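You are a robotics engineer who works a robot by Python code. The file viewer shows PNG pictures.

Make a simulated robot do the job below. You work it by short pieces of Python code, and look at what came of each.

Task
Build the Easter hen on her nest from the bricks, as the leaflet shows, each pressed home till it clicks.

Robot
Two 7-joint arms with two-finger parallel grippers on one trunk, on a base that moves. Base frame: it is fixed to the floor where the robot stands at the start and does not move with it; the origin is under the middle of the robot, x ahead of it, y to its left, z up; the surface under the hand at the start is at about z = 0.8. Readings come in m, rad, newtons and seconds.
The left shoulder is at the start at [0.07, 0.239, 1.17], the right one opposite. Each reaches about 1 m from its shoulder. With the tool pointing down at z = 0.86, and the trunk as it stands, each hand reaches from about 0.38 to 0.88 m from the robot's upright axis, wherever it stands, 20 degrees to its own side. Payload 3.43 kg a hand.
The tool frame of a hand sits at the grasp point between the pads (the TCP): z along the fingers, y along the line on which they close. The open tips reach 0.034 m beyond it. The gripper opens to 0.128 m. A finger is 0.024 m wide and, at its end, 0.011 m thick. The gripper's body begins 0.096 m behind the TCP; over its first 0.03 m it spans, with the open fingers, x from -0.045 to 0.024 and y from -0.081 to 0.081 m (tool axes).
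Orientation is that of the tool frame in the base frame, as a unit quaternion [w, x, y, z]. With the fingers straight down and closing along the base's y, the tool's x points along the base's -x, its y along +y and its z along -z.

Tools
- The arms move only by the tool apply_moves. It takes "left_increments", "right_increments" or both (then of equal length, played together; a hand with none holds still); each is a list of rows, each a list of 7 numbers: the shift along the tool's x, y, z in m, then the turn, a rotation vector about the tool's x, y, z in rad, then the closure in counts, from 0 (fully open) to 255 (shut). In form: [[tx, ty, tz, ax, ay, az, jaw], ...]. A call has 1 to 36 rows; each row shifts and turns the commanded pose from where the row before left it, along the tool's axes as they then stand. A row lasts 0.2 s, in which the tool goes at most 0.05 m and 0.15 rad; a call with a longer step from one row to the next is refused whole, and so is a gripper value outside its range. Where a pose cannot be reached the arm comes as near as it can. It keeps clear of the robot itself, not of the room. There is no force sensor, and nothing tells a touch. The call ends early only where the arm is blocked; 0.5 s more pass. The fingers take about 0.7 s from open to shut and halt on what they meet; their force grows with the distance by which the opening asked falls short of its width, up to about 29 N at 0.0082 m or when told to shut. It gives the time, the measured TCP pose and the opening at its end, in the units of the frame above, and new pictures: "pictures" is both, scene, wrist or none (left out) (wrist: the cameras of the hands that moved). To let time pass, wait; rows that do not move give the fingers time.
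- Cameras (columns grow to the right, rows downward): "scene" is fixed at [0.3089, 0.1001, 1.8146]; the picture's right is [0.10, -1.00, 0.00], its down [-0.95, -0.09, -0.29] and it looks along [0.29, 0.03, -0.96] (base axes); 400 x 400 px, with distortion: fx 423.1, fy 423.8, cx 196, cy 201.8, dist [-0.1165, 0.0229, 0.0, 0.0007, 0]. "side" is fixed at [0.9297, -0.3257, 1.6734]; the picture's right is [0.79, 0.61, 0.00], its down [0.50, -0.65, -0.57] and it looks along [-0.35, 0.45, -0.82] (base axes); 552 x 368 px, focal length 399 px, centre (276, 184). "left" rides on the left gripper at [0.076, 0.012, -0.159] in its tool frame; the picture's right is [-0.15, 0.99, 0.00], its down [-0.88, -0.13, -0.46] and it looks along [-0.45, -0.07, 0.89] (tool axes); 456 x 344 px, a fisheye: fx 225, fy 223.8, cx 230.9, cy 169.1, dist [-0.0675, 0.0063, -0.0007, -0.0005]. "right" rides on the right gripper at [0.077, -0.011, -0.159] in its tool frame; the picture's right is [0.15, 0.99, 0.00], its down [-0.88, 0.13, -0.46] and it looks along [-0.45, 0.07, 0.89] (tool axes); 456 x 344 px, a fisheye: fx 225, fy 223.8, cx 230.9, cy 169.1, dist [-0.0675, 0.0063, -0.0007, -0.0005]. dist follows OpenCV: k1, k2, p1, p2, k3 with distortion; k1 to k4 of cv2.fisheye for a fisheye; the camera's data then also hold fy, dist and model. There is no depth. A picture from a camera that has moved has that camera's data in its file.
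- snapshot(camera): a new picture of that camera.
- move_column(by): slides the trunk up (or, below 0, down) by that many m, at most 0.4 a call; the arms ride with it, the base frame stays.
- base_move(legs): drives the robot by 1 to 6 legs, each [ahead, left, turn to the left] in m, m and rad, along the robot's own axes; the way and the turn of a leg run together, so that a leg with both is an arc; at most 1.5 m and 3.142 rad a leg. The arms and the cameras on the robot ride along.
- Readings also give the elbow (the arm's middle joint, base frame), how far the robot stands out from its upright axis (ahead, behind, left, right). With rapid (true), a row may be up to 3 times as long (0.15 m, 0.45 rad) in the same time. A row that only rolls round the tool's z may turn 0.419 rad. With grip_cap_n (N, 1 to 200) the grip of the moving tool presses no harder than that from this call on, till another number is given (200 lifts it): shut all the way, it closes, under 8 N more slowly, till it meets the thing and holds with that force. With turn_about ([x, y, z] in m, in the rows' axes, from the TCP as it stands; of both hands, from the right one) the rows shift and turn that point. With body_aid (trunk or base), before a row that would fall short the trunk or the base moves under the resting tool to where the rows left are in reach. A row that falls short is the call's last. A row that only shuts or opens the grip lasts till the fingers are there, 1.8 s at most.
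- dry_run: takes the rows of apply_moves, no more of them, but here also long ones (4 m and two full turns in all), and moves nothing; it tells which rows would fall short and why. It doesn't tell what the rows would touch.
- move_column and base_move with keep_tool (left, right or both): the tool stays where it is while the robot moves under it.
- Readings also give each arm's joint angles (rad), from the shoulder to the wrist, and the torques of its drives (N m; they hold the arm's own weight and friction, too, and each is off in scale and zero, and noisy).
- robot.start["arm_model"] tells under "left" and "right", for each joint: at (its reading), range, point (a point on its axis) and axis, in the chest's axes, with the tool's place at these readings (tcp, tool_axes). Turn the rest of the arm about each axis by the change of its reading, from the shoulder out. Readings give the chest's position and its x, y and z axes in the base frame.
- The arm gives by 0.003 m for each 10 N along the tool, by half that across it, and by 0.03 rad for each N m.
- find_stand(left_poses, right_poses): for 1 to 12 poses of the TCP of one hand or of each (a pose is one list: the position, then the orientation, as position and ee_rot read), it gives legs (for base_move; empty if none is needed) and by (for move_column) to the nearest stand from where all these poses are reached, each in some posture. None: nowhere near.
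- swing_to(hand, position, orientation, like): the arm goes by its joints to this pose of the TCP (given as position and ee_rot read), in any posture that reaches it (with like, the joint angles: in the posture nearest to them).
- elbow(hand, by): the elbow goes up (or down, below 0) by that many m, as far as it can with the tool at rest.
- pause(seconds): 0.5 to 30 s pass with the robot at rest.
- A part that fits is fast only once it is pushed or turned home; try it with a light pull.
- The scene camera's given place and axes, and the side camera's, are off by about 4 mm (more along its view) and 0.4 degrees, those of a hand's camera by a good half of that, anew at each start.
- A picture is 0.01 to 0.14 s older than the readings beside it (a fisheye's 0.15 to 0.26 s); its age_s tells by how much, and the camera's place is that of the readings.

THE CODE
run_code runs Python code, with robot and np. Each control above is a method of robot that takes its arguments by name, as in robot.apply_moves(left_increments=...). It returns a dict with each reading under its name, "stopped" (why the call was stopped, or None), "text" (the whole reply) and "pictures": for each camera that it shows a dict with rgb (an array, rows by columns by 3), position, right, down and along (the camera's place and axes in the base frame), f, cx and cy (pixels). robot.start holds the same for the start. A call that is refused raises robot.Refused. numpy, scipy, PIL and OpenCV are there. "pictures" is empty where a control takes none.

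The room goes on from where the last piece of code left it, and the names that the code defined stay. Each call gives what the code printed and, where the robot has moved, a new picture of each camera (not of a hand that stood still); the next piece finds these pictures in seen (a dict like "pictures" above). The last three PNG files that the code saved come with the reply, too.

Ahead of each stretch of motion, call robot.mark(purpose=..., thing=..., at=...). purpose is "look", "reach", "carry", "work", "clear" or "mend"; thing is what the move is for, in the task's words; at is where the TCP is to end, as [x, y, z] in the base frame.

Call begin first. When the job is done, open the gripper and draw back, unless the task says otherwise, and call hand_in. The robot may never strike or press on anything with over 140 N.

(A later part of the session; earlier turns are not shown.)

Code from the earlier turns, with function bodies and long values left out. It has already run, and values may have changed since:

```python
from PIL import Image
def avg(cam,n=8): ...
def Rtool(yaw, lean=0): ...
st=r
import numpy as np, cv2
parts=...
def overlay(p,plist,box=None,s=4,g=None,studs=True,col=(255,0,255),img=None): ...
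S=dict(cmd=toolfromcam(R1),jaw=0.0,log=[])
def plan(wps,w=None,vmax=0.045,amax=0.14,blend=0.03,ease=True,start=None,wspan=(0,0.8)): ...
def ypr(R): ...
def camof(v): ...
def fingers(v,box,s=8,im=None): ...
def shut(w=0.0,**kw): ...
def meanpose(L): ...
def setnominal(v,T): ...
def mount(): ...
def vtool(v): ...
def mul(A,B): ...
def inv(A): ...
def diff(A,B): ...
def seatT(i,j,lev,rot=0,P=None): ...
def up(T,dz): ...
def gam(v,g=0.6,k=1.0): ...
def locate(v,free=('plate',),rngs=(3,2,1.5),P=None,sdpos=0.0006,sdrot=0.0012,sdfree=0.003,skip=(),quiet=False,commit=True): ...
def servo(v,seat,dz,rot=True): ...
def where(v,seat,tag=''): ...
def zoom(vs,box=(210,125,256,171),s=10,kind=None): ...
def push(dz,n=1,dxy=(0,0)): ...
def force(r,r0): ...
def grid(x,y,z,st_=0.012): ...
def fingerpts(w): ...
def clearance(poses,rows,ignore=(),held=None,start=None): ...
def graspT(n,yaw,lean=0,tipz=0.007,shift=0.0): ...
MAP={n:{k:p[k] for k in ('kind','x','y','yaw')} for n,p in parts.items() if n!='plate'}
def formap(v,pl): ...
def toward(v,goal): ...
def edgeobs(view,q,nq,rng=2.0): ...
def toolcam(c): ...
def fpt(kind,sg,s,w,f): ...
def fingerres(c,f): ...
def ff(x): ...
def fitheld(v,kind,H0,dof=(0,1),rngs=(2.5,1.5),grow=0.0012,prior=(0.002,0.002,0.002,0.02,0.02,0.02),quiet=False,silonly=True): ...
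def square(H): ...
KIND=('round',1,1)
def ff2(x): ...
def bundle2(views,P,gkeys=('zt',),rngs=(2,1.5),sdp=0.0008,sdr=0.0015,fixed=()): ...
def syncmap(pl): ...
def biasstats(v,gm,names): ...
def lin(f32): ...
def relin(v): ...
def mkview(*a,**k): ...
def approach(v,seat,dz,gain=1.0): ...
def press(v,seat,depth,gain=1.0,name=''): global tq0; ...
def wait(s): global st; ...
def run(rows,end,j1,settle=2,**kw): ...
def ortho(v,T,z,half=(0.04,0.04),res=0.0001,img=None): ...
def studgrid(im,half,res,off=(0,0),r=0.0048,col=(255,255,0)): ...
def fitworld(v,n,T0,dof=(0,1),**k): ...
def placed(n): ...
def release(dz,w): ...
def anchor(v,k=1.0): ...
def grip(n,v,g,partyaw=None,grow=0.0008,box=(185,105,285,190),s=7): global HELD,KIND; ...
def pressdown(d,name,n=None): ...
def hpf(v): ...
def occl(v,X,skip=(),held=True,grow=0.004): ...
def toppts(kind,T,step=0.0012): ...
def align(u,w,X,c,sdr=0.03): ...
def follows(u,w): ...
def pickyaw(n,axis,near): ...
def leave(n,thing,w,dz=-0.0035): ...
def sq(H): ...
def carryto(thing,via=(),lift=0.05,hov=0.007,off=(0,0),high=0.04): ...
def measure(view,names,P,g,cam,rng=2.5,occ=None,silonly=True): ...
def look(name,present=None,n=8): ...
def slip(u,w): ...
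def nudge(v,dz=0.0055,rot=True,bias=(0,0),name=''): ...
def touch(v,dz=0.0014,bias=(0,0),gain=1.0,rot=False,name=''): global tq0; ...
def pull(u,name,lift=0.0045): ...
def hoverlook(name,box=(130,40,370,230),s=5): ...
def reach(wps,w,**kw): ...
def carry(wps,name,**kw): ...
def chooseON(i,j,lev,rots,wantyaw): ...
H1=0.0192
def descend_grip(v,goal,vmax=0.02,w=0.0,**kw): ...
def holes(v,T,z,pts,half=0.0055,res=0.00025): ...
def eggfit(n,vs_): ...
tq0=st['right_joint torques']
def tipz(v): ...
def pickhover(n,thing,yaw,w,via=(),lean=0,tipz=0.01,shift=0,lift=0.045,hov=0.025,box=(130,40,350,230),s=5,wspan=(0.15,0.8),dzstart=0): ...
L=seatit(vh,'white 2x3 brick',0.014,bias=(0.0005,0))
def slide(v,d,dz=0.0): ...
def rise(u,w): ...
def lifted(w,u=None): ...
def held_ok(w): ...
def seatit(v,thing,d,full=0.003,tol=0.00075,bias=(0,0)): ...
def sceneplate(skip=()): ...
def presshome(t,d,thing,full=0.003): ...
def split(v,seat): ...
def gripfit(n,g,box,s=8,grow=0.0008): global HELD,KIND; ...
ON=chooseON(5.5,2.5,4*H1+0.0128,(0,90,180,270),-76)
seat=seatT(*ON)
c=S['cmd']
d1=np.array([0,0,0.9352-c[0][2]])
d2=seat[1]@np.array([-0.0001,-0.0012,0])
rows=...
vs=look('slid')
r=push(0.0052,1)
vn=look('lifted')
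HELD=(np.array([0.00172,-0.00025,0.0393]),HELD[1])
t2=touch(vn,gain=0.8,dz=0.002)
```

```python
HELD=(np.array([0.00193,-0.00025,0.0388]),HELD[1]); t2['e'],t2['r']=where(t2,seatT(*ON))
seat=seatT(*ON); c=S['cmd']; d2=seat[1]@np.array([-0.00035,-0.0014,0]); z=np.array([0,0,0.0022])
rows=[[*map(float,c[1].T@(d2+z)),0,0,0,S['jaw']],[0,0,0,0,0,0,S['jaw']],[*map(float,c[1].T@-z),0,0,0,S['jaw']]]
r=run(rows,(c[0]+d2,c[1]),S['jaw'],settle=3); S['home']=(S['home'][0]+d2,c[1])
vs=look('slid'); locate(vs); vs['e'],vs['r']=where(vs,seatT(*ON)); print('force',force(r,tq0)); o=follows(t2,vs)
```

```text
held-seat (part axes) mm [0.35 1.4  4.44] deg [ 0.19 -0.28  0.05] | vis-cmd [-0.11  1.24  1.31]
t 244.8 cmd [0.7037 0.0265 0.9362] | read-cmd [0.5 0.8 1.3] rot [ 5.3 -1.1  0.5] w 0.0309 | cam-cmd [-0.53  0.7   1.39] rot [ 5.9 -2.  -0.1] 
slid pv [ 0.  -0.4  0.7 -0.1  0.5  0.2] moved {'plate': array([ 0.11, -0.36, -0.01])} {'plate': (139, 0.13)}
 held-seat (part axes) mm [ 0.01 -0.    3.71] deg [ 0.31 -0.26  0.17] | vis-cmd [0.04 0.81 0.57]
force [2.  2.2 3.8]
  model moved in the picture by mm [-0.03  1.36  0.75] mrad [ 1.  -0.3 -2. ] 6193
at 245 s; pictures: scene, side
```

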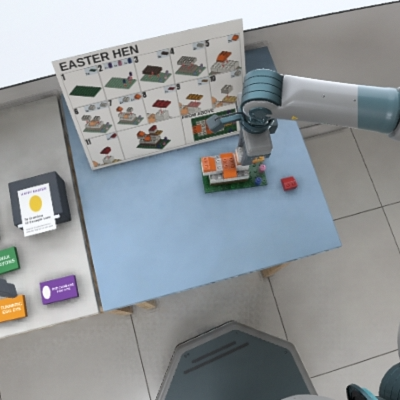

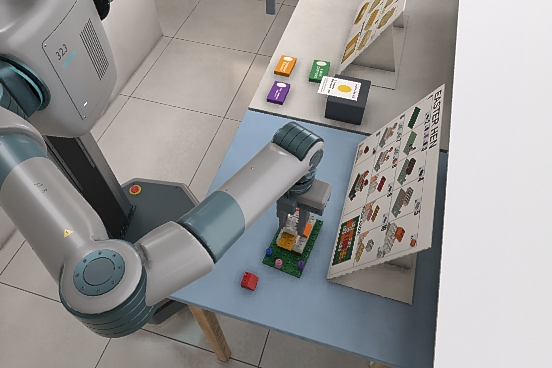

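```python
robot.mark(purpose='work',thing='press the white 2x2 brick (head) home',at=[float(a) for a in mul(seatT(*ON),inv(HELD))[0]])
S['home']=(S['home'][0]-[0,0,0.0005],S['home'][1])
L['pressed'],L['pull']=presshome(vs,0.0145,'white 2x2 brick (head)',0.0028); print(held_ok(L['pull']))
```

```text
t 245.9 cmd [0.7037 0.0265 0.9217] | read-cmd [-0.2  0.6 12. ] rot [ 8.1 -0.7  0.5] w 0.0309 | cam-cmd [-1.000e-02  1.100e+00  1.196e+01] rot [11.8 -1.5 -1.5] 
pressed white 2x2 brick (head) pv [-0.  -0.2  0.4 -0.1  1.3  0.6] moved {'plate': array([ 0.07,  0.19, -0.06])} {'plate': (137, 0.14)}
 held-seat (part axes) mm [0.05 0.1  0.14] deg [ 0.57 -0.35  0.19] | vis-cmd [ 0.09  0.92 11.49]
pressed white 2x2 brick (head) vs model [-0.11  0.08  0.05]
force [ 1.3 -4.2 24.8]
  model moved in the picture by mm [ 0.05 -0.07  3.48] mrad [-4.9  0.6  0.5] 6194
t 247.1 cmd [0.7037 0.0265 0.9384] | read-cmd [ 0.3 -0.2 -0.7] rot [ 0.9 -0.2 -1.1] w 0.0309 | cam-cmd [-0.19 -0.58 -1.69] rot [ 1.6 -0.3 -0.1] 
force [-0.5 -0.4 -0.5]
  model moved in the picture by mm [-0.02 -0.06 -0.01] mrad [ 2.1 -1.3  0.2] 6190
rise 3.49
True
at 247 s; pictures: scene, side
```

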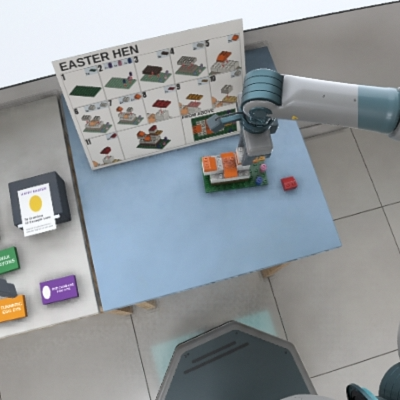

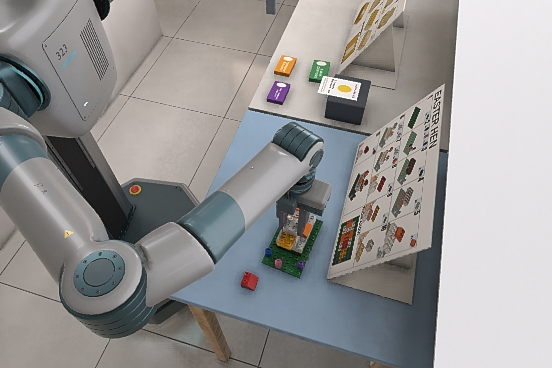

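```python
assert held_ok(L['pull']); leave('w22B','white 2x2 brick (head)',0.044,dz=-0.0042)
yaw=pickyaw('red',1,-160); print(yaw, parts['red'])
g=graspT('red',yaw,0,0.006,0); print(g[0])
wps=[up(S['cmd'],0.03),((0.688,-0.06,0.955),Rtool(-125)),up(g,0.05),up(g,0.025)]
rows,end,j1,ps=plan(wps,0.048,wspan=(0.15,0.8),blend=0.025); c=clearance(ps,rows); print(len(rows),c); print(robot.dry_run(right_increments=rows)['text'])
```

```text
t 247.7 cmd [0.7037 0.0265 0.9342] | read-cmd [-1.1  0.5  0.7] rot [ 0.9 -0.2 -1.1] w 0.0437 | cam-cmd [-0.01  0.64  0.78] rot [ 0.6 -0.5 -0.8] 
-160.19821612625313 {'kind': ('slope', 2, 2), 'x': np.float64(0.681230451790593), 'y': np.float64(-0.09801681808144848), 'yaw': np.float64(0.3456063263652)}
[ 0.68123045 -0.09801682  0.83830988]
13 {'w22B': (np.float64(5.3), 0), 'red': (np.float64(8.2), 12), 'redp': (np.float64(14.7), 0), 'yel': (np.float64(8.3), 0)}
every row is in reach
at 248 s; pictures: scene, right, side
```

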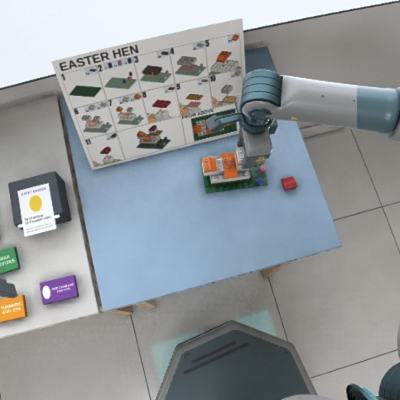

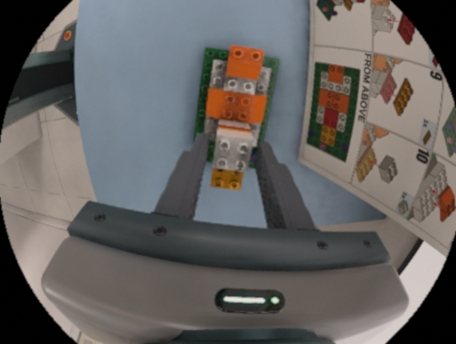

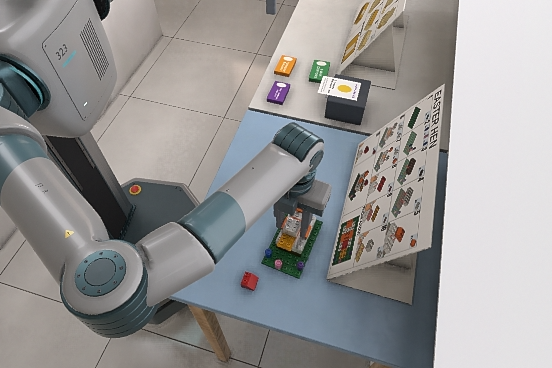

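```python
vh=pickhover('red','red slope (comb)',yaw,0.048,tipz=0.0055,shift=0,lift=0.03,via=[((0.688,-0.06,0.955),Rtool(-125))],hov=0.025)
```

```text
13 {'w22B': 5.3, 'red': 8.2, 'redp': 14.7, 'yel': 8.3}
t 250.8 cmd [ 0.6812 -0.098   0.8628] | read-cmd [-0.6 -0.1 -3. ] rot [ 1.3  4.3 -6.1] w 0.0480 | cam-cmd [-1.38 -2.44 -0.87] rot [ 0.8  5.4 -5. ] 
hover red pv [ 0.   0.2 -1.  -1.7 -1.3 -0.6] moved {'red': array([-1.17,  0.61, -0.04]), 'plate': array([-1.56, -1.63,  0.27])} {'plate': (122, 0.18), 'w23': (15, 0.85), 'w22C': (21, 0.69), 'orB': (1, 0.97), 'red': (60, 0.2), 'redp': (22, 0.8)}
vis-cmd [-1.1  -1.1  -0.78] [ 1.5  7.  -5.6]
at 251 s; pictures: scene, right, side, a.png
```

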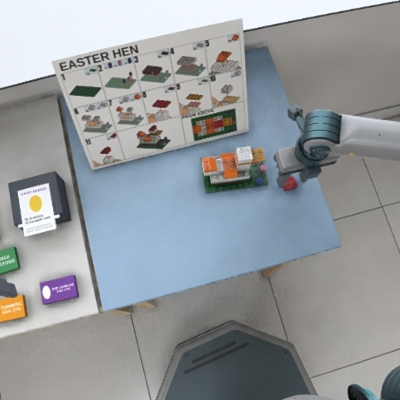

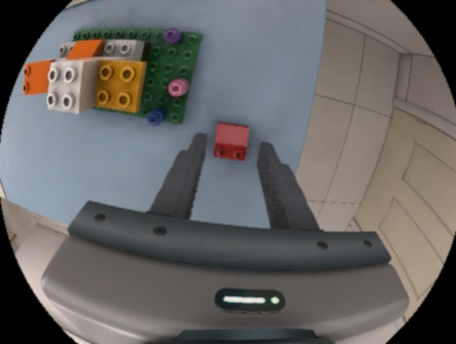

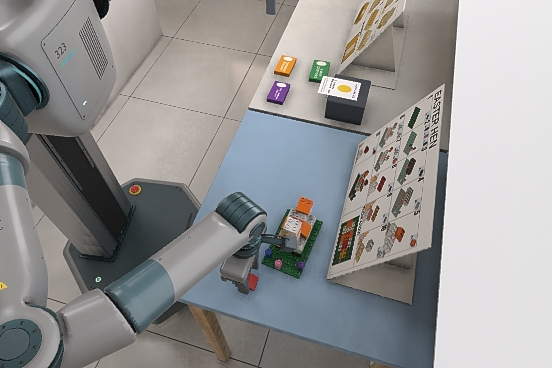

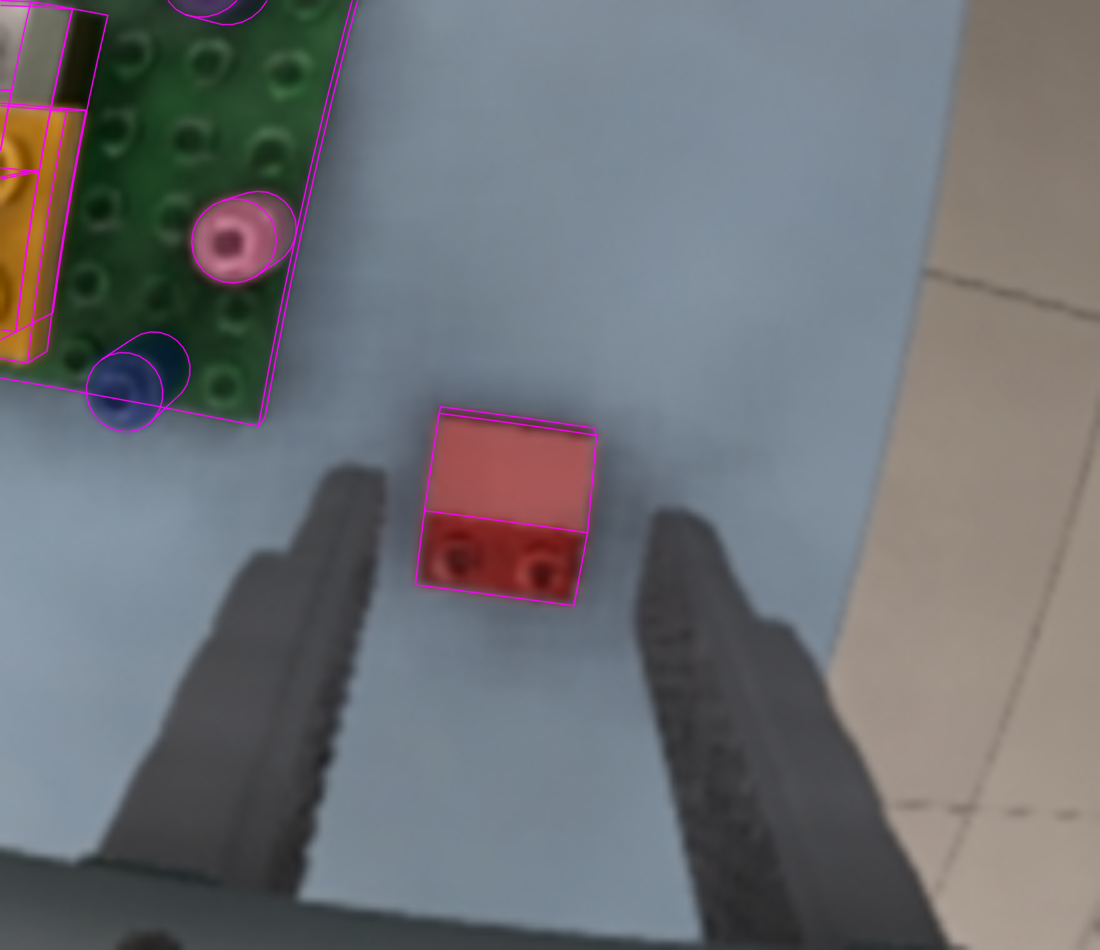

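```python
vhred=vh
yaw=pickyaw('red',1,-160); g=graspT('red',yaw,0,0.0055,0); r=descend_grip(vh,g); vg=gripfit('red',g,(195,105,275,185),s=9)
print(st['right_width'], np.round(HELD[0]*1000,2))
```

```text
descent {'table': 5.5, 'red': 6.8}
t 252.6 cmd [ 0.6813 -0.0963  0.8386] | read-cmd [-1.3 -0.8 -2.6] rot [ 1.5  7.  -0.7] w 0.0307 | cam-cmd [-2.02 -0.2  -2.41] rot [ 2.5  5.9 -0.8] 
grip red pv [-0.7 -0.8 -0.3 -0.5 -0.9 -1.3] moved {} {'w22C': (21, 0.56), 'redp': (23, 0.62), 'pink': (36, 0.47)}
tool-goal [-0.14  1.67 -1.78] [1.5 0.5 5.6]
expected in tool [-0.44  1.68 37.72]
held fit 32 res 0.10 shift mm [-0.16  0.23  0.65] deg [ 0.    0.   -0.17] in tool [-0.61 -0.23 37.06]
held fit 32 res 0.10 shift mm [-0.42  0.18  0.  ] deg [ 0.   0.  -0.2] in tool [-0.86 -0.18 37.72]
0.0307 [-0.86 -0.18 37.72]
at 253 s; pictures: scene, right, side, a.png
```

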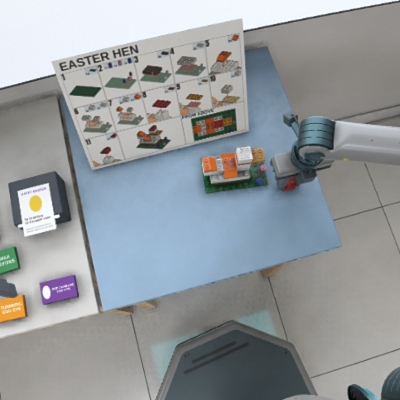

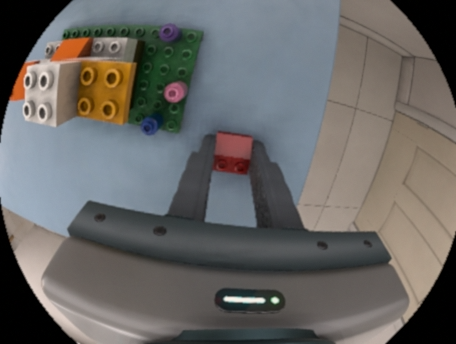

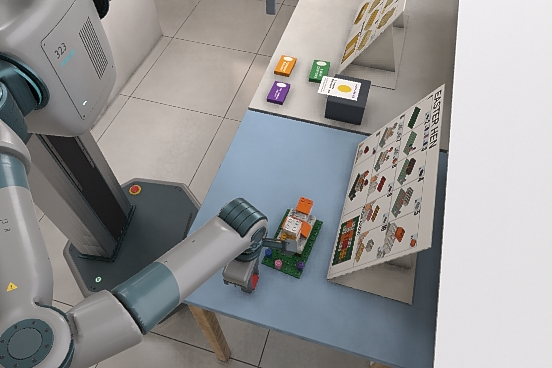

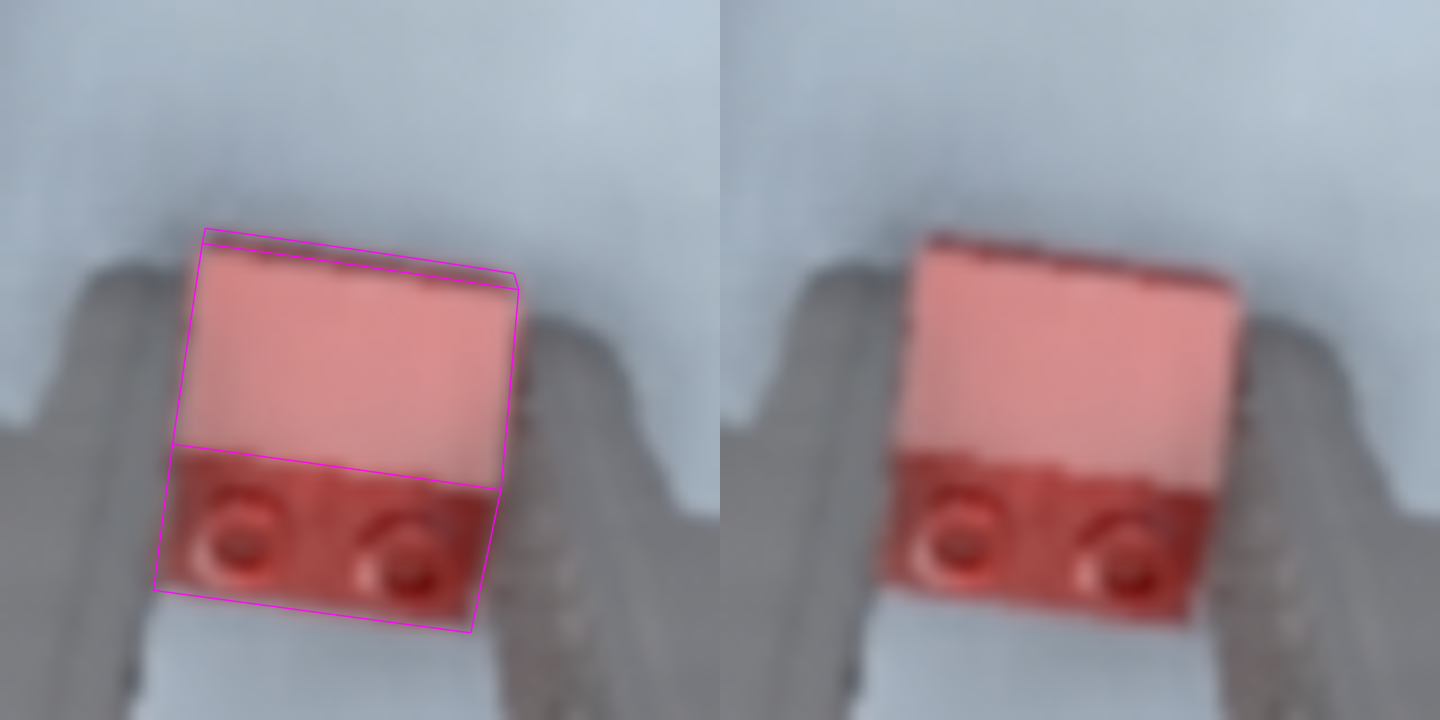

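```python
assert 0.028<st['right_width']<0.033; HELD=(np.array([-0.0007,-0.00025,0.0373]),sq(HELD)[1]); ON=(5.5,2.5,5*H1+0.0128,180)
print(ypr(mul(seatT(*ON),inv(HELD))[1]))
r=carryto('red slope (comb)',high=0.024,lift=0.085,hov=0.0085,via=[((0.688,-0.055,0.972),Rtool(-118))]); vh=hoverlook('red')
```

```text
[-75.76   0.     0.  ]
[0.70181619 0.02868323 0.95080992] [-75.76   0.     0.  ]
14 {'table': 11.5, 'w22B': 4.0}
t 256.0 cmd [0.7018 0.0287 0.9593] | read-cmd [-1.   1.3  0.1] rot [ 6.3 -4.9 -3.2] w 0.0307 | cam-cmd [-0.8   0.84  0.4 ] rot [ 7.  -3.8 -2.6] 
hover red pv [-0.   0.1 -0.4 -0.3 -0.3 -0.1] moved {'plate': array([ 0.47, -0.69,  0.02])} {'plate': (131, 0.1)}
 held-seat (part axes) mm [2.25 0.76 9.2 ] deg [-0.32 -0.29 -0.19] | vis-cmd [-0.98  1.08  0.7 ]
at 256 s; pictures: scene, right, side, a.png
```

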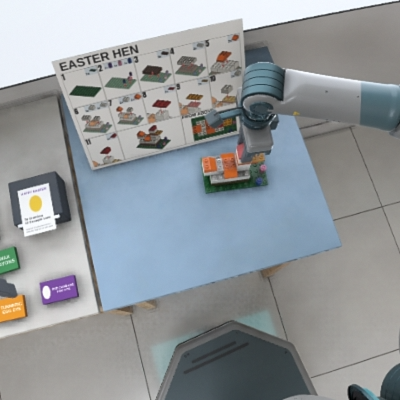

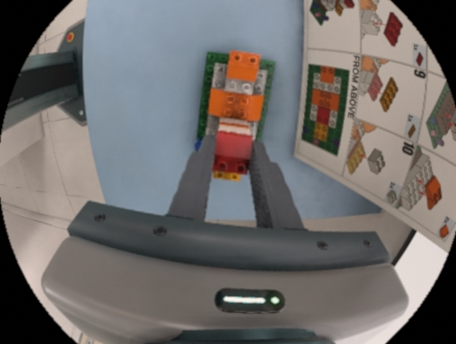

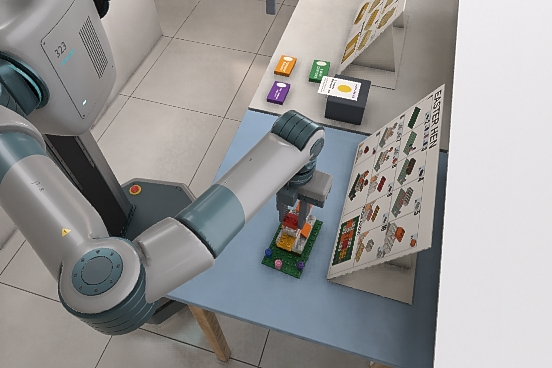

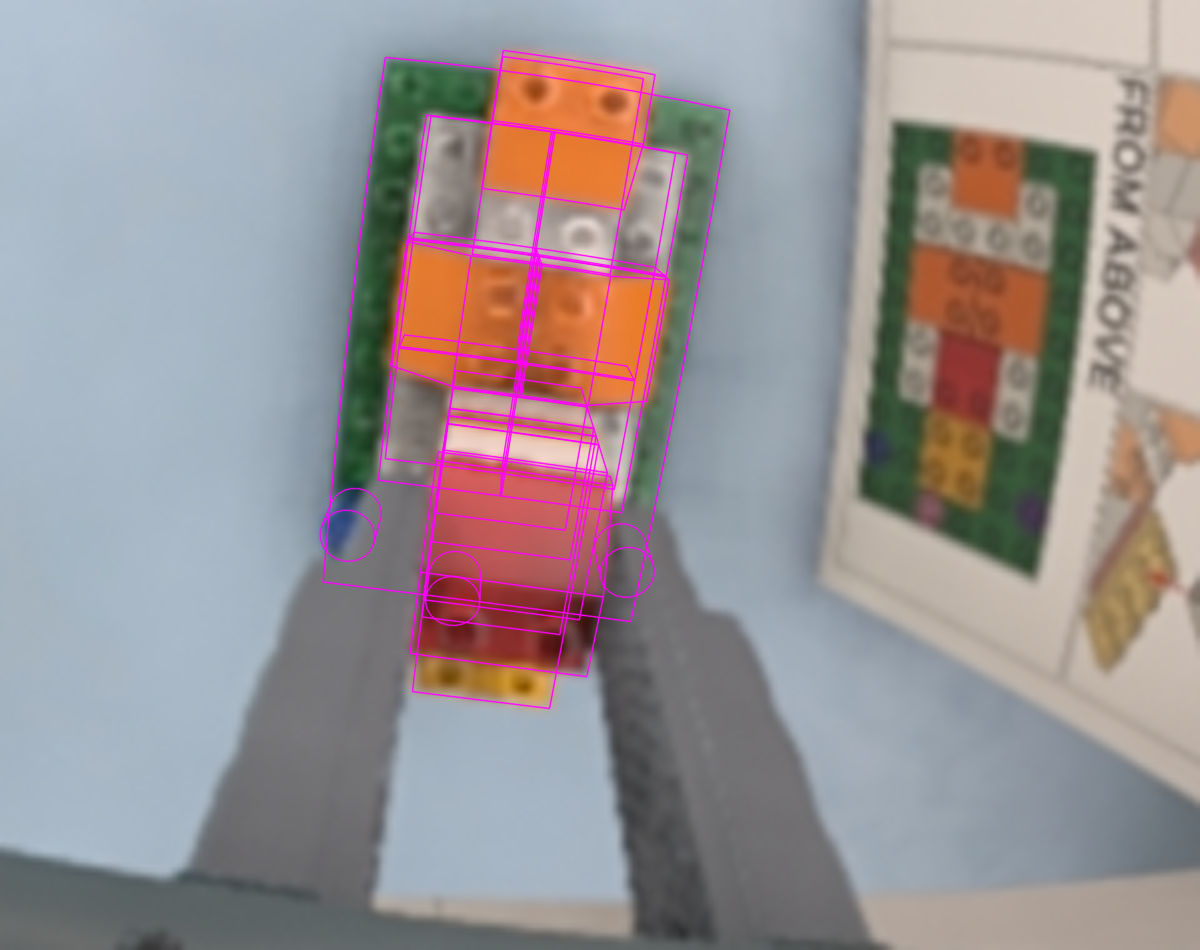

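```python
thing='red slope (comb)'
robot.mark(purpose='work',thing='press the %s home'%thing,at=[float(a) for a in mul(seatT(*ON),inv(HELD))[0]])
L.clear(); L['hover']=vh
v=L['near']=nudge(vh,dz=0.0068)
if np.hypot(*v['e'][:2])<0.0018:
    v=L['touch']=touch(v,gain=0.7,dz=0.0018); o=follows(L['near'],v)
    fitheld(v,KIND,HELD,dof=(0,1,5),grow=0.0008)
```

```text
t 256.9 cmd [0.7033 0.0269 0.9569] | read-cmd [-0.9  1.5  0.1] rot [ 4.2 -0.2 -8. ] w 0.0307 | cam-cmd [-0.68 -0.48  0.32] rot [ 2.9 -0.9 -7.5] 
near  pv [ 0.  -0.2  0.3  0.   1.1  0.5] moved {'plate': array([-0.01, -0.33, -0.26])} {'plate': (134, 0.12), 'yel': (24, 0.61)}
 held-seat (part axes) mm [-0.28 -0.29  6.  ] deg [ 0.17  0.08 -0.02] | vis-cmd [-0.6   0.61 -0.1 ]
t 258.0 cmd [0.703  0.027  0.9527] | read-cmd [-0.4  0.4  3.7] rot [ 7.4 -2.6 -8. ] w 0.0307 | cam-cmd [-0.46 -0.59  3.81] rot [ 5.4 -2.9 -6.8] 
touch  pv [-0.  -0.6  1.1  0.3  1.1  0.6] moved {'plate': array([ 0.33, -0.09,  0.09])} {'plate': (135, 0.12), 'yel': (27, 0.85)}
 held-seat (part axes) mm [-0.5  -0.01  4.42] deg [ 0.01 -0.06 -0.09] | vis-cmd [-0.3   0.01  2.52]
force [-0.2 -0.2  5.8]
  model moved in the picture by mm [0.13 0.23 1.79] mrad [-2.8  2.1  0.5] 6335
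held fit 29 res 0.31 shift mm [ 0.42 -0.13  0.  ] deg [ 0.  0. -0.] in tool [-0.28 -0.12 37.3 ]
at 258 s; pictures: scene, right, side
```

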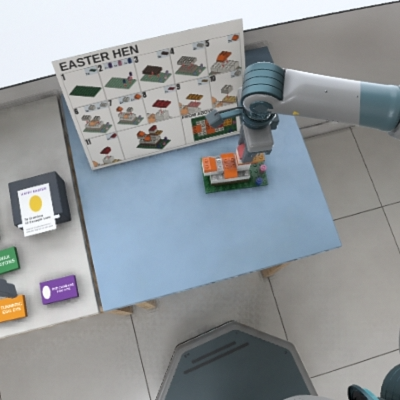

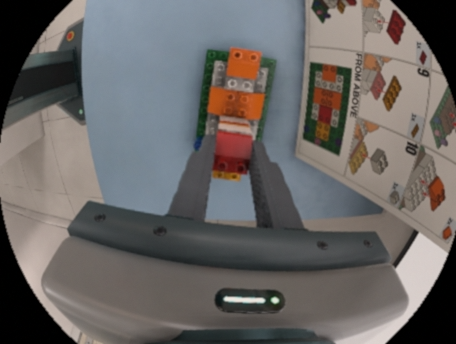

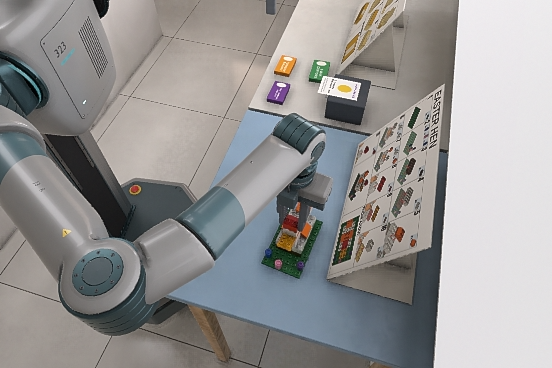

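```python
box=(205,105,270,195); vv=(L['hover'],L['near'],L['touch'])
ims=[overlay(camof(v),[parts['yel'],parts['w22B'],dict(kind=KIND,T=mul(vtool(v),HELD))],box,8,studs=False,img=gam(v,0.9,1.05)) for v in vv]
ims2=[overlay(camof(v),[],box,8,studs=False,img=gam(v,0.9,1.05)) for v in vv]
Image.fromarray(np.vstack([np.hstack(ims),np.hstack(ims2)])).save('a.png')
# motion of the part in the hand since the grip
for v in vv:
    vg2=dict(vg); X=toppts(KIND,mul(vtool(vg),HELD)); c=mul(vtool(vg),HELD)[0]
    x=align(vg,v,X,c,0.003); print(v['name'],np.round(vtool(vg)[1].T@x[:3]*1000,2),np.round(x[3:]*1000,1))
```

```text
hover red [-2.65 -0.05  4.39] [ 12.4  60.6 -23.2]
near  [-2.2 -0.2  4.3] [ 24.5  44.1 -31.5]
touch  [-2.1  -0.14  4.  ] [ 20.1  42.7 -26. ]
at 258 s; pictures: a.png
```

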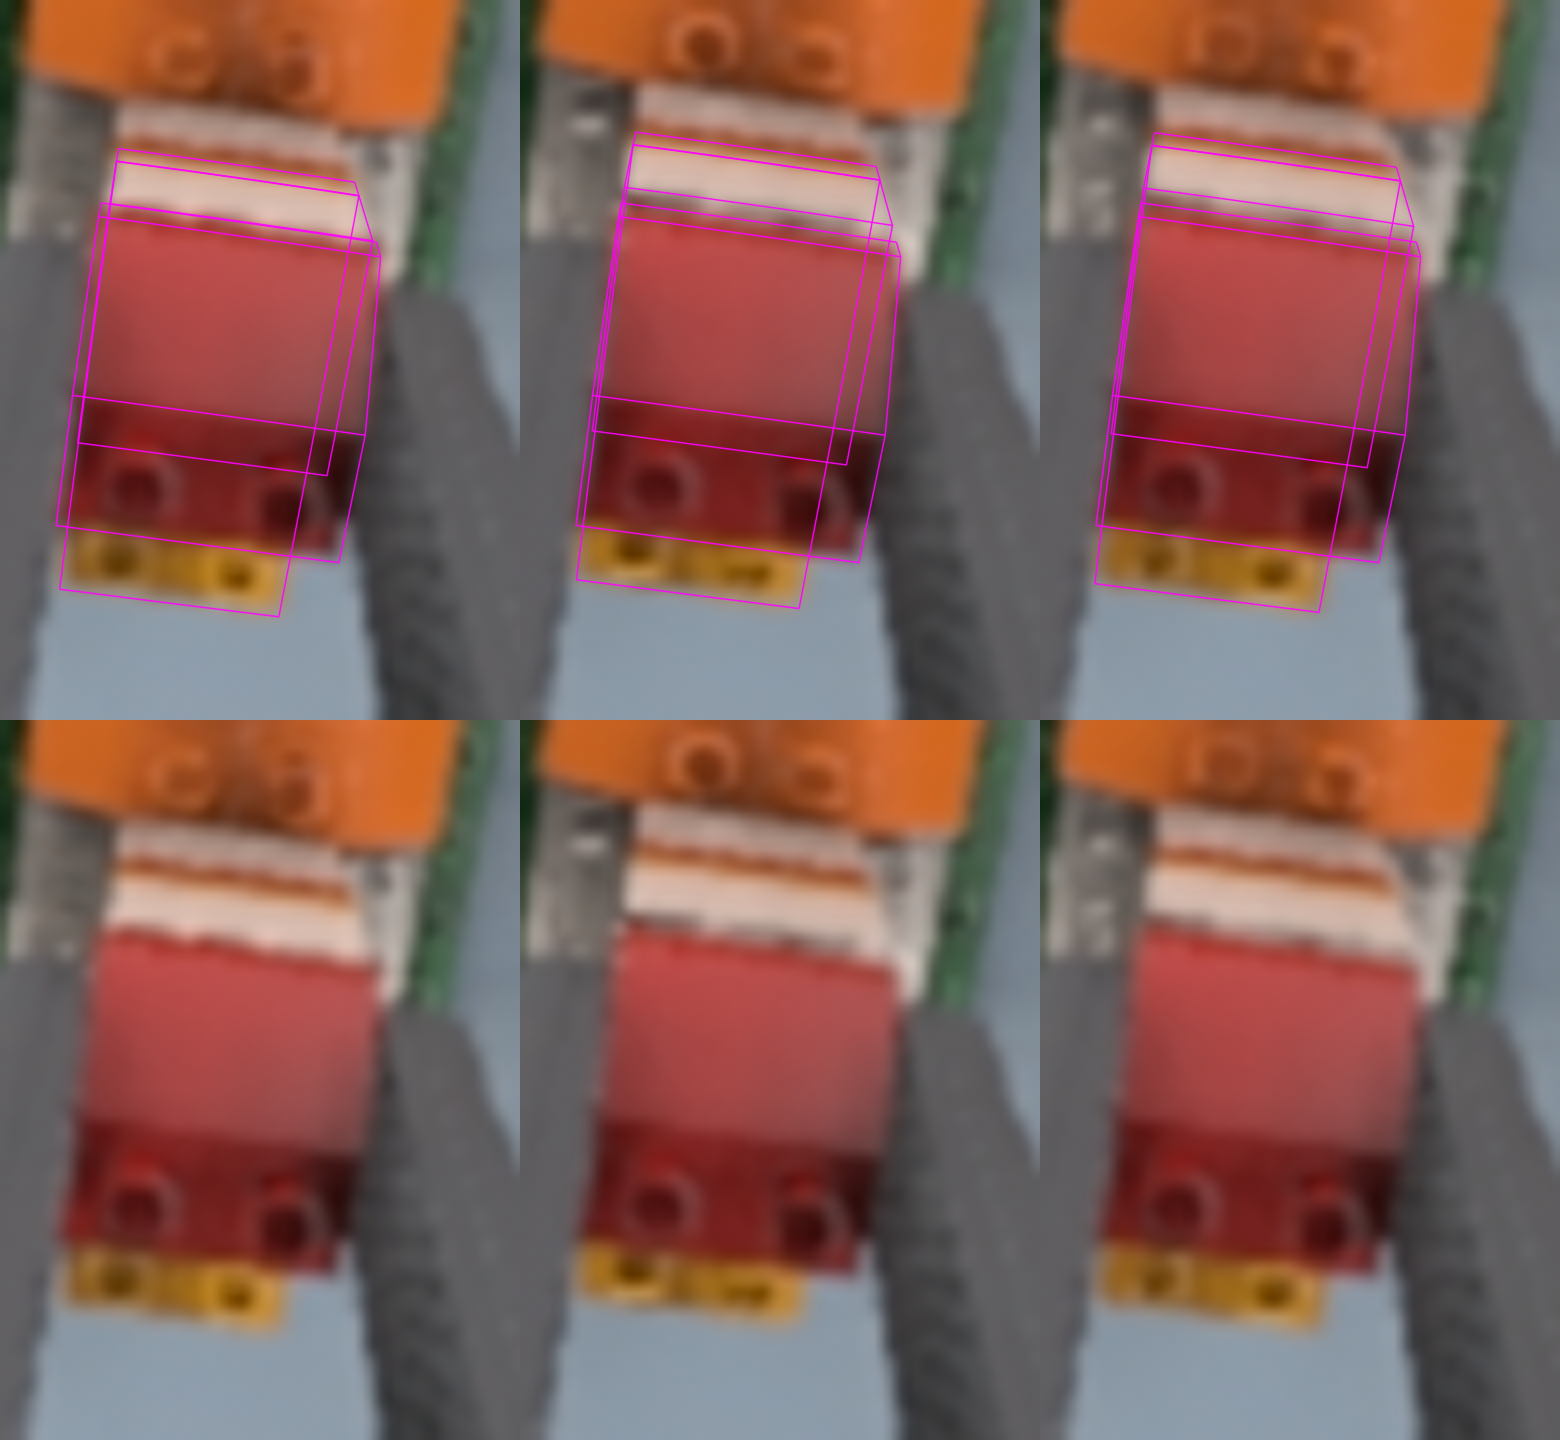

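```python
t2=L['touch']; seat=seatT(*ON); c=S['cmd']; d2=seat[1]@np.array([0.0006,0,0]); z=np.array([0,0,0.0026])
rows=[[*map(float,c[1].T@(d2+z)),0,0,0,S['jaw']],[0,0,0,0,0,0,S['jaw']],[*map(float,c[1].T@-z),0,0,0,S['jaw']]]
r=run(rows,(c[0]+d2,c[1]),S['jaw'],settle=3); S['home']=(S['home'][0]+d2,c[1])
vs=look('slid'); locate(vs); vs['e'],vs['r']=where(vs,seatT(*ON)); print('force',force(r,tq0)); o=follows(t2,vs)
```

```text
t 259.3 cmd [0.7029 0.0276 0.9527] | read-cmd [0.  0.3 2.6] rot [ 5.8 -1.4 -5.2] w 0.0307 | cam-cmd [ 0.38 -0.11  2.26] rot [ 3.2 -2.6 -6.2] 
slid pv [-0.  -0.4  0.8 -0.1  0.7  0.4] moved {'plate': array([ 0.53,  0.01, -0.07])} {'plate': (136, 0.13)}
 held-seat (part axes) mm [ 0.11 -0.05  3.42] deg [0.1  0.06 0.07] | vis-cmd [0.29 0.13 1.52]
force [-0.4  0.1  5.9]
  model moved in the picture by mm [ 0.17 -0.55  1.05] mrad [ 2.3 -0.9 -1.7] 6292
at 259 s; pictures: scene, side
```

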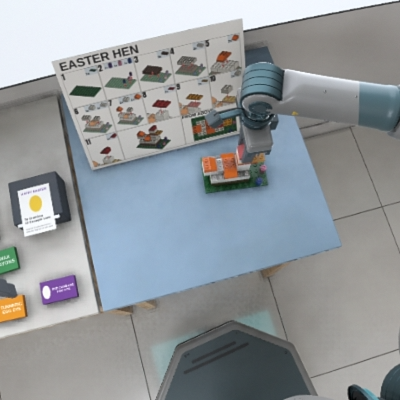

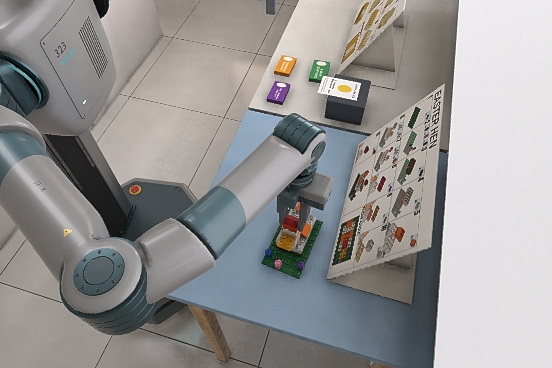

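```python
L['pressed'],L['pull']=presshome(vs,0.0138,'red slope (comb)',0.0028); print(held_ok(L['pull']))
```

```text
t 260.4 cmd [0.7029 0.0276 0.9389] | read-cmd [-0.4  0.8 13. ] rot [ 4.6 -3.  -6.5] w 0.0307 | cam-cmd [-1.59 -0.31 12.42] rot [ 5.7 -4.1 -6.2] 
pressed red slope (comb) pv [ 0.1 -0.2  0.5 -0.3  1.4  0.7] moved {'plate': array([-0.87,  0.13, -0.01])} {'plate': (135, 0.14), 'blue': (1, 1.57)}
 held-seat (part axes) mm [ 0.16 -0.09  0.25] deg [-0.04  0.05  0.05] | vis-cmd [-0.64  0.29 12.15]
pressed red slope (comb) vs model [0.15 0.16 0.14]
force [-1.4 -4.2 27.3]
  model moved in the picture by mm [-0.03 -0.07  3.34] mrad [-0.5  1.4  0.6] 6336
t 261.6 cmd [0.7029 0.0276 0.9557] | read-cmd [ 0.6 -0.  -0.9] rot [ 2.7  1.  -8. ] w 0.0307 | cam-cmd [-1.53  0.8  -2.08] rot [ 0.8 -0.4 -6.9] 
force [-0.1  0.2 -2.2]
  model moved in the picture by mm [-0.11  0.05 -0.11] mrad [-0.7 -1.5 -0.4] 6299
rise 2.57
True
at 262 s; pictures: scene, side
```

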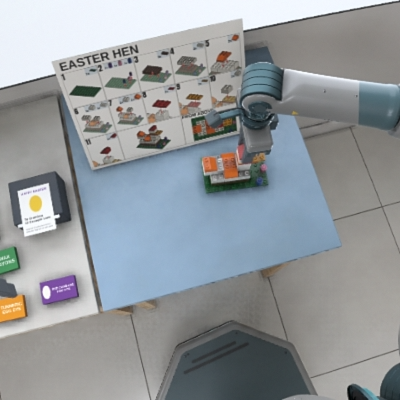

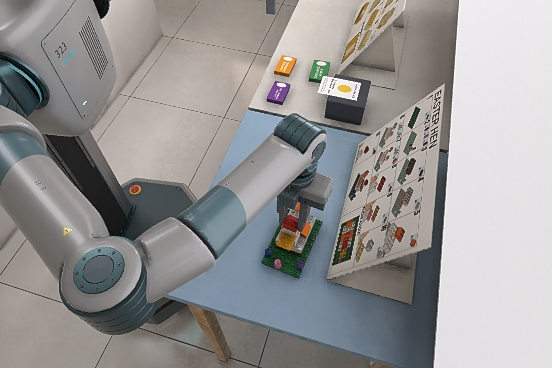

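```python
assert held_ok(L['pull']); leave('red','red slope (comb)',0.046,dz=-0.0038)
endp=(0.565,-0.035,1.02)
robot.mark(purpose='clear',thing='finished Easter hen',at=list(endp))
r=reach([up(S['cmd'],0.04),(endp,Rtool(-76))],0.11,wspan=(0.35,1.0),blend=0.025)
vf=look('final'); locate(vf)
sc=avg('scene'); sd=avg('side')
def crop(p,box,s): return np.array(Image.fromarray(np.clip(p['rgb'],0,255).astype(np.uint8)).crop(box).resize(((box[2]-box[0])*s,(box[3]-box[1])*s),Image.BICUBIC))
Image.fromarray(np.hstack([crop(sc,(180,100,290,210),7),crop(sd,(240,180,350,290),7)])).save('b.png')
Image.fromarray(crop(vf,(200,0,456,230),5)).save('a.png')
```

```text
t 262.4 cmd [0.7029 0.0276 0.9519] | read-cmd [ 0.   3.  -0.6] rot [ 1.4 -0.5  2. ] w 0.0457 | cam-cmd [0.51 0.52 0.76] rot [0.1 0.  1.3] 
6 {'w22B': 7.4, 'red': 6.5}
t 264.1 cmd [ 0.565 -0.035  1.02 ] | read-cmd [ 1.2  0.9 -0.4] rot [-0.  -0.   2.3] w 0.1097 | cam-cmd [ 0.78  0.19 -2.66] rot [1.6 1.6 3.3] 
final pv [ 0.2 -0.2  0.5 -1.3  0.9  0.4] moved {'plate': array([-2.06, -0.03, -0.15])} {'plate': (89, 0.36), 'brA': (1, 0.91), 'brC': (12, 0.59), 'w24A': (1, 0.99)}
at 264 s; pictures: scene, right, side, b.png, a.png
```

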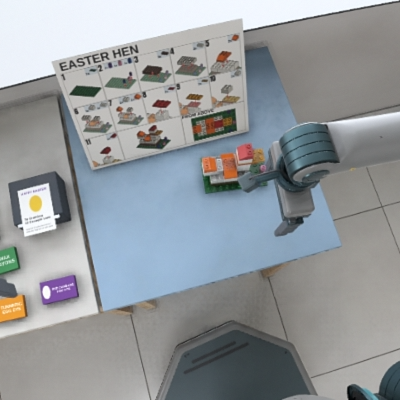

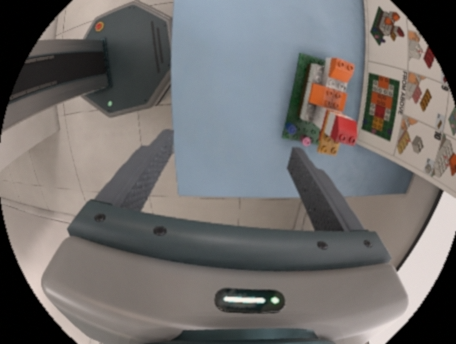

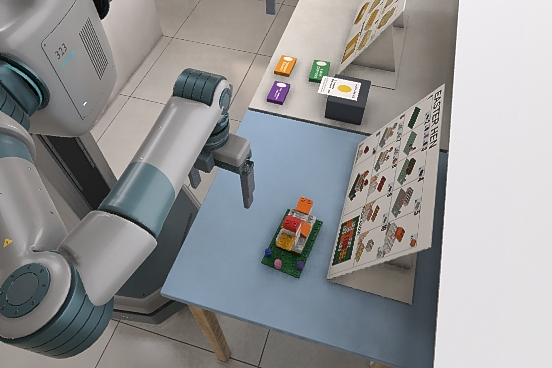

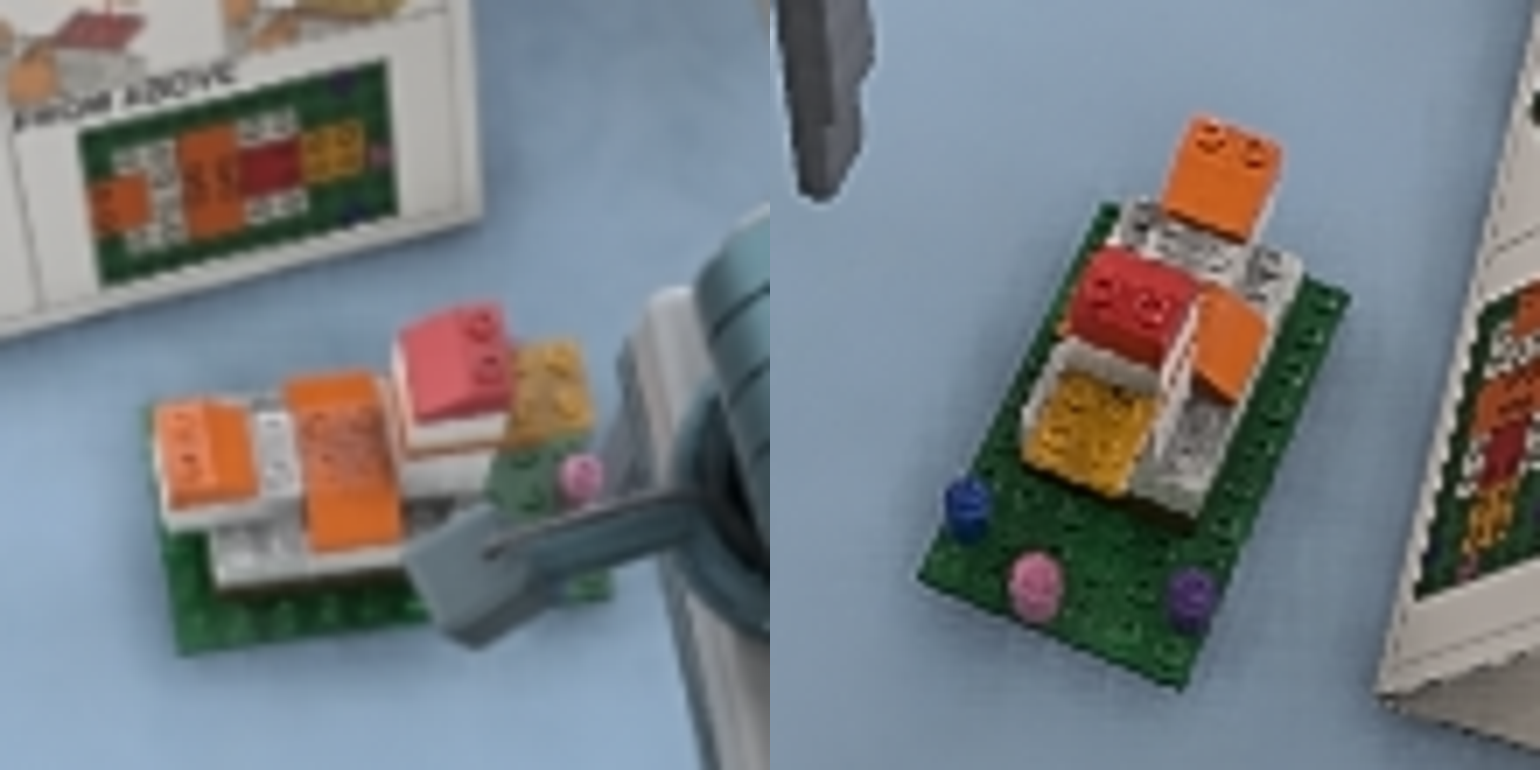

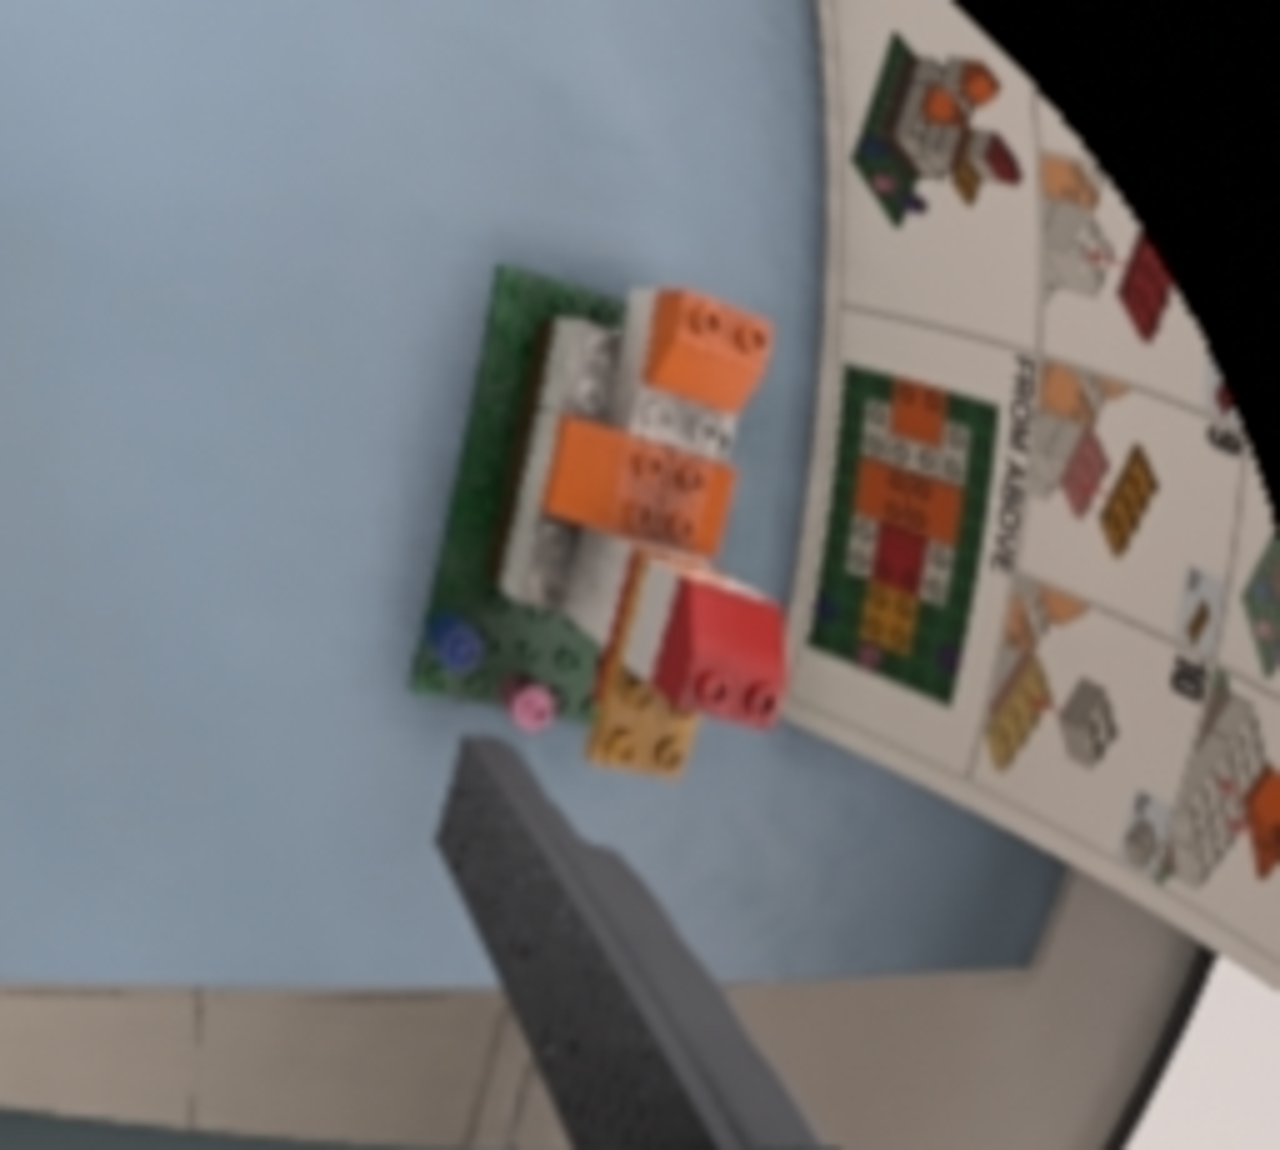

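```python
print({n:parts[n].get('on') for n in parts}); print(parts['plate'], MAP.get('plate') if isinstance(MAP,dict) else None)
Image.fromarray(np.hstack([overlay(camof(vf),[parts[n] for n in parts],(272,42,368,162),9,studs=False,img=gam(vf,0.8,1.15)),overlay(camof(vf),[],(272,42,368,162),9,img=gam(vf,0.8,1.15))])).save('a.png')
print(st['right_width'],st.get('left_width'))
```

```text
{'plate': None, 'brA': (5.5, 2.5, 0, 90), 'brB': (2.5, 3.5, 0, 0), 'brC': (2.5, 1.5, 0, 0), 'w24A': (4.5, 3.5, 0.0192, 0), 'w24B': (4.5, 1.5, 0.0192, 0), 'w24C': (1.5, 2.5, 0.0192, 270), 'w23': (1.0, 2.5, 0.0384, 0), 'w22A': (5.5, 2.5, 0.0384, 90), 'w22B': (5.5, 2.5, 0.0896, 90), 'w22C': (5.5, 2.5, 0.0576, 90), 'orA': (3.5, 3.5, 0.0384, 90), 'orB': (3.5, 1.5, 0.0384, 270), 'orC': (0.5, 2.5, 0.0576, 0), 'red': (5.5, 2.5, 0.1088, 180), 'redp': (6.0, 2.5, 0.0768, 0), 'yel': (6.5, 2.5, 0.0832, 0), 'purple': (8, 5, 0), 'blue': (8, 0, 0, 90), 'pink': (9, 2, 0, np.float64(-33.72732646317674))}
{'kind': ('plate', 10, 6), 'x': np.float64(0.6961143875284208), 'y': np.float64(0.04247091533766112), 'yaw': np.float64(-1.3287592442887697)} None
0.1097 0.1279
at 264 s; pictures: a.png
```

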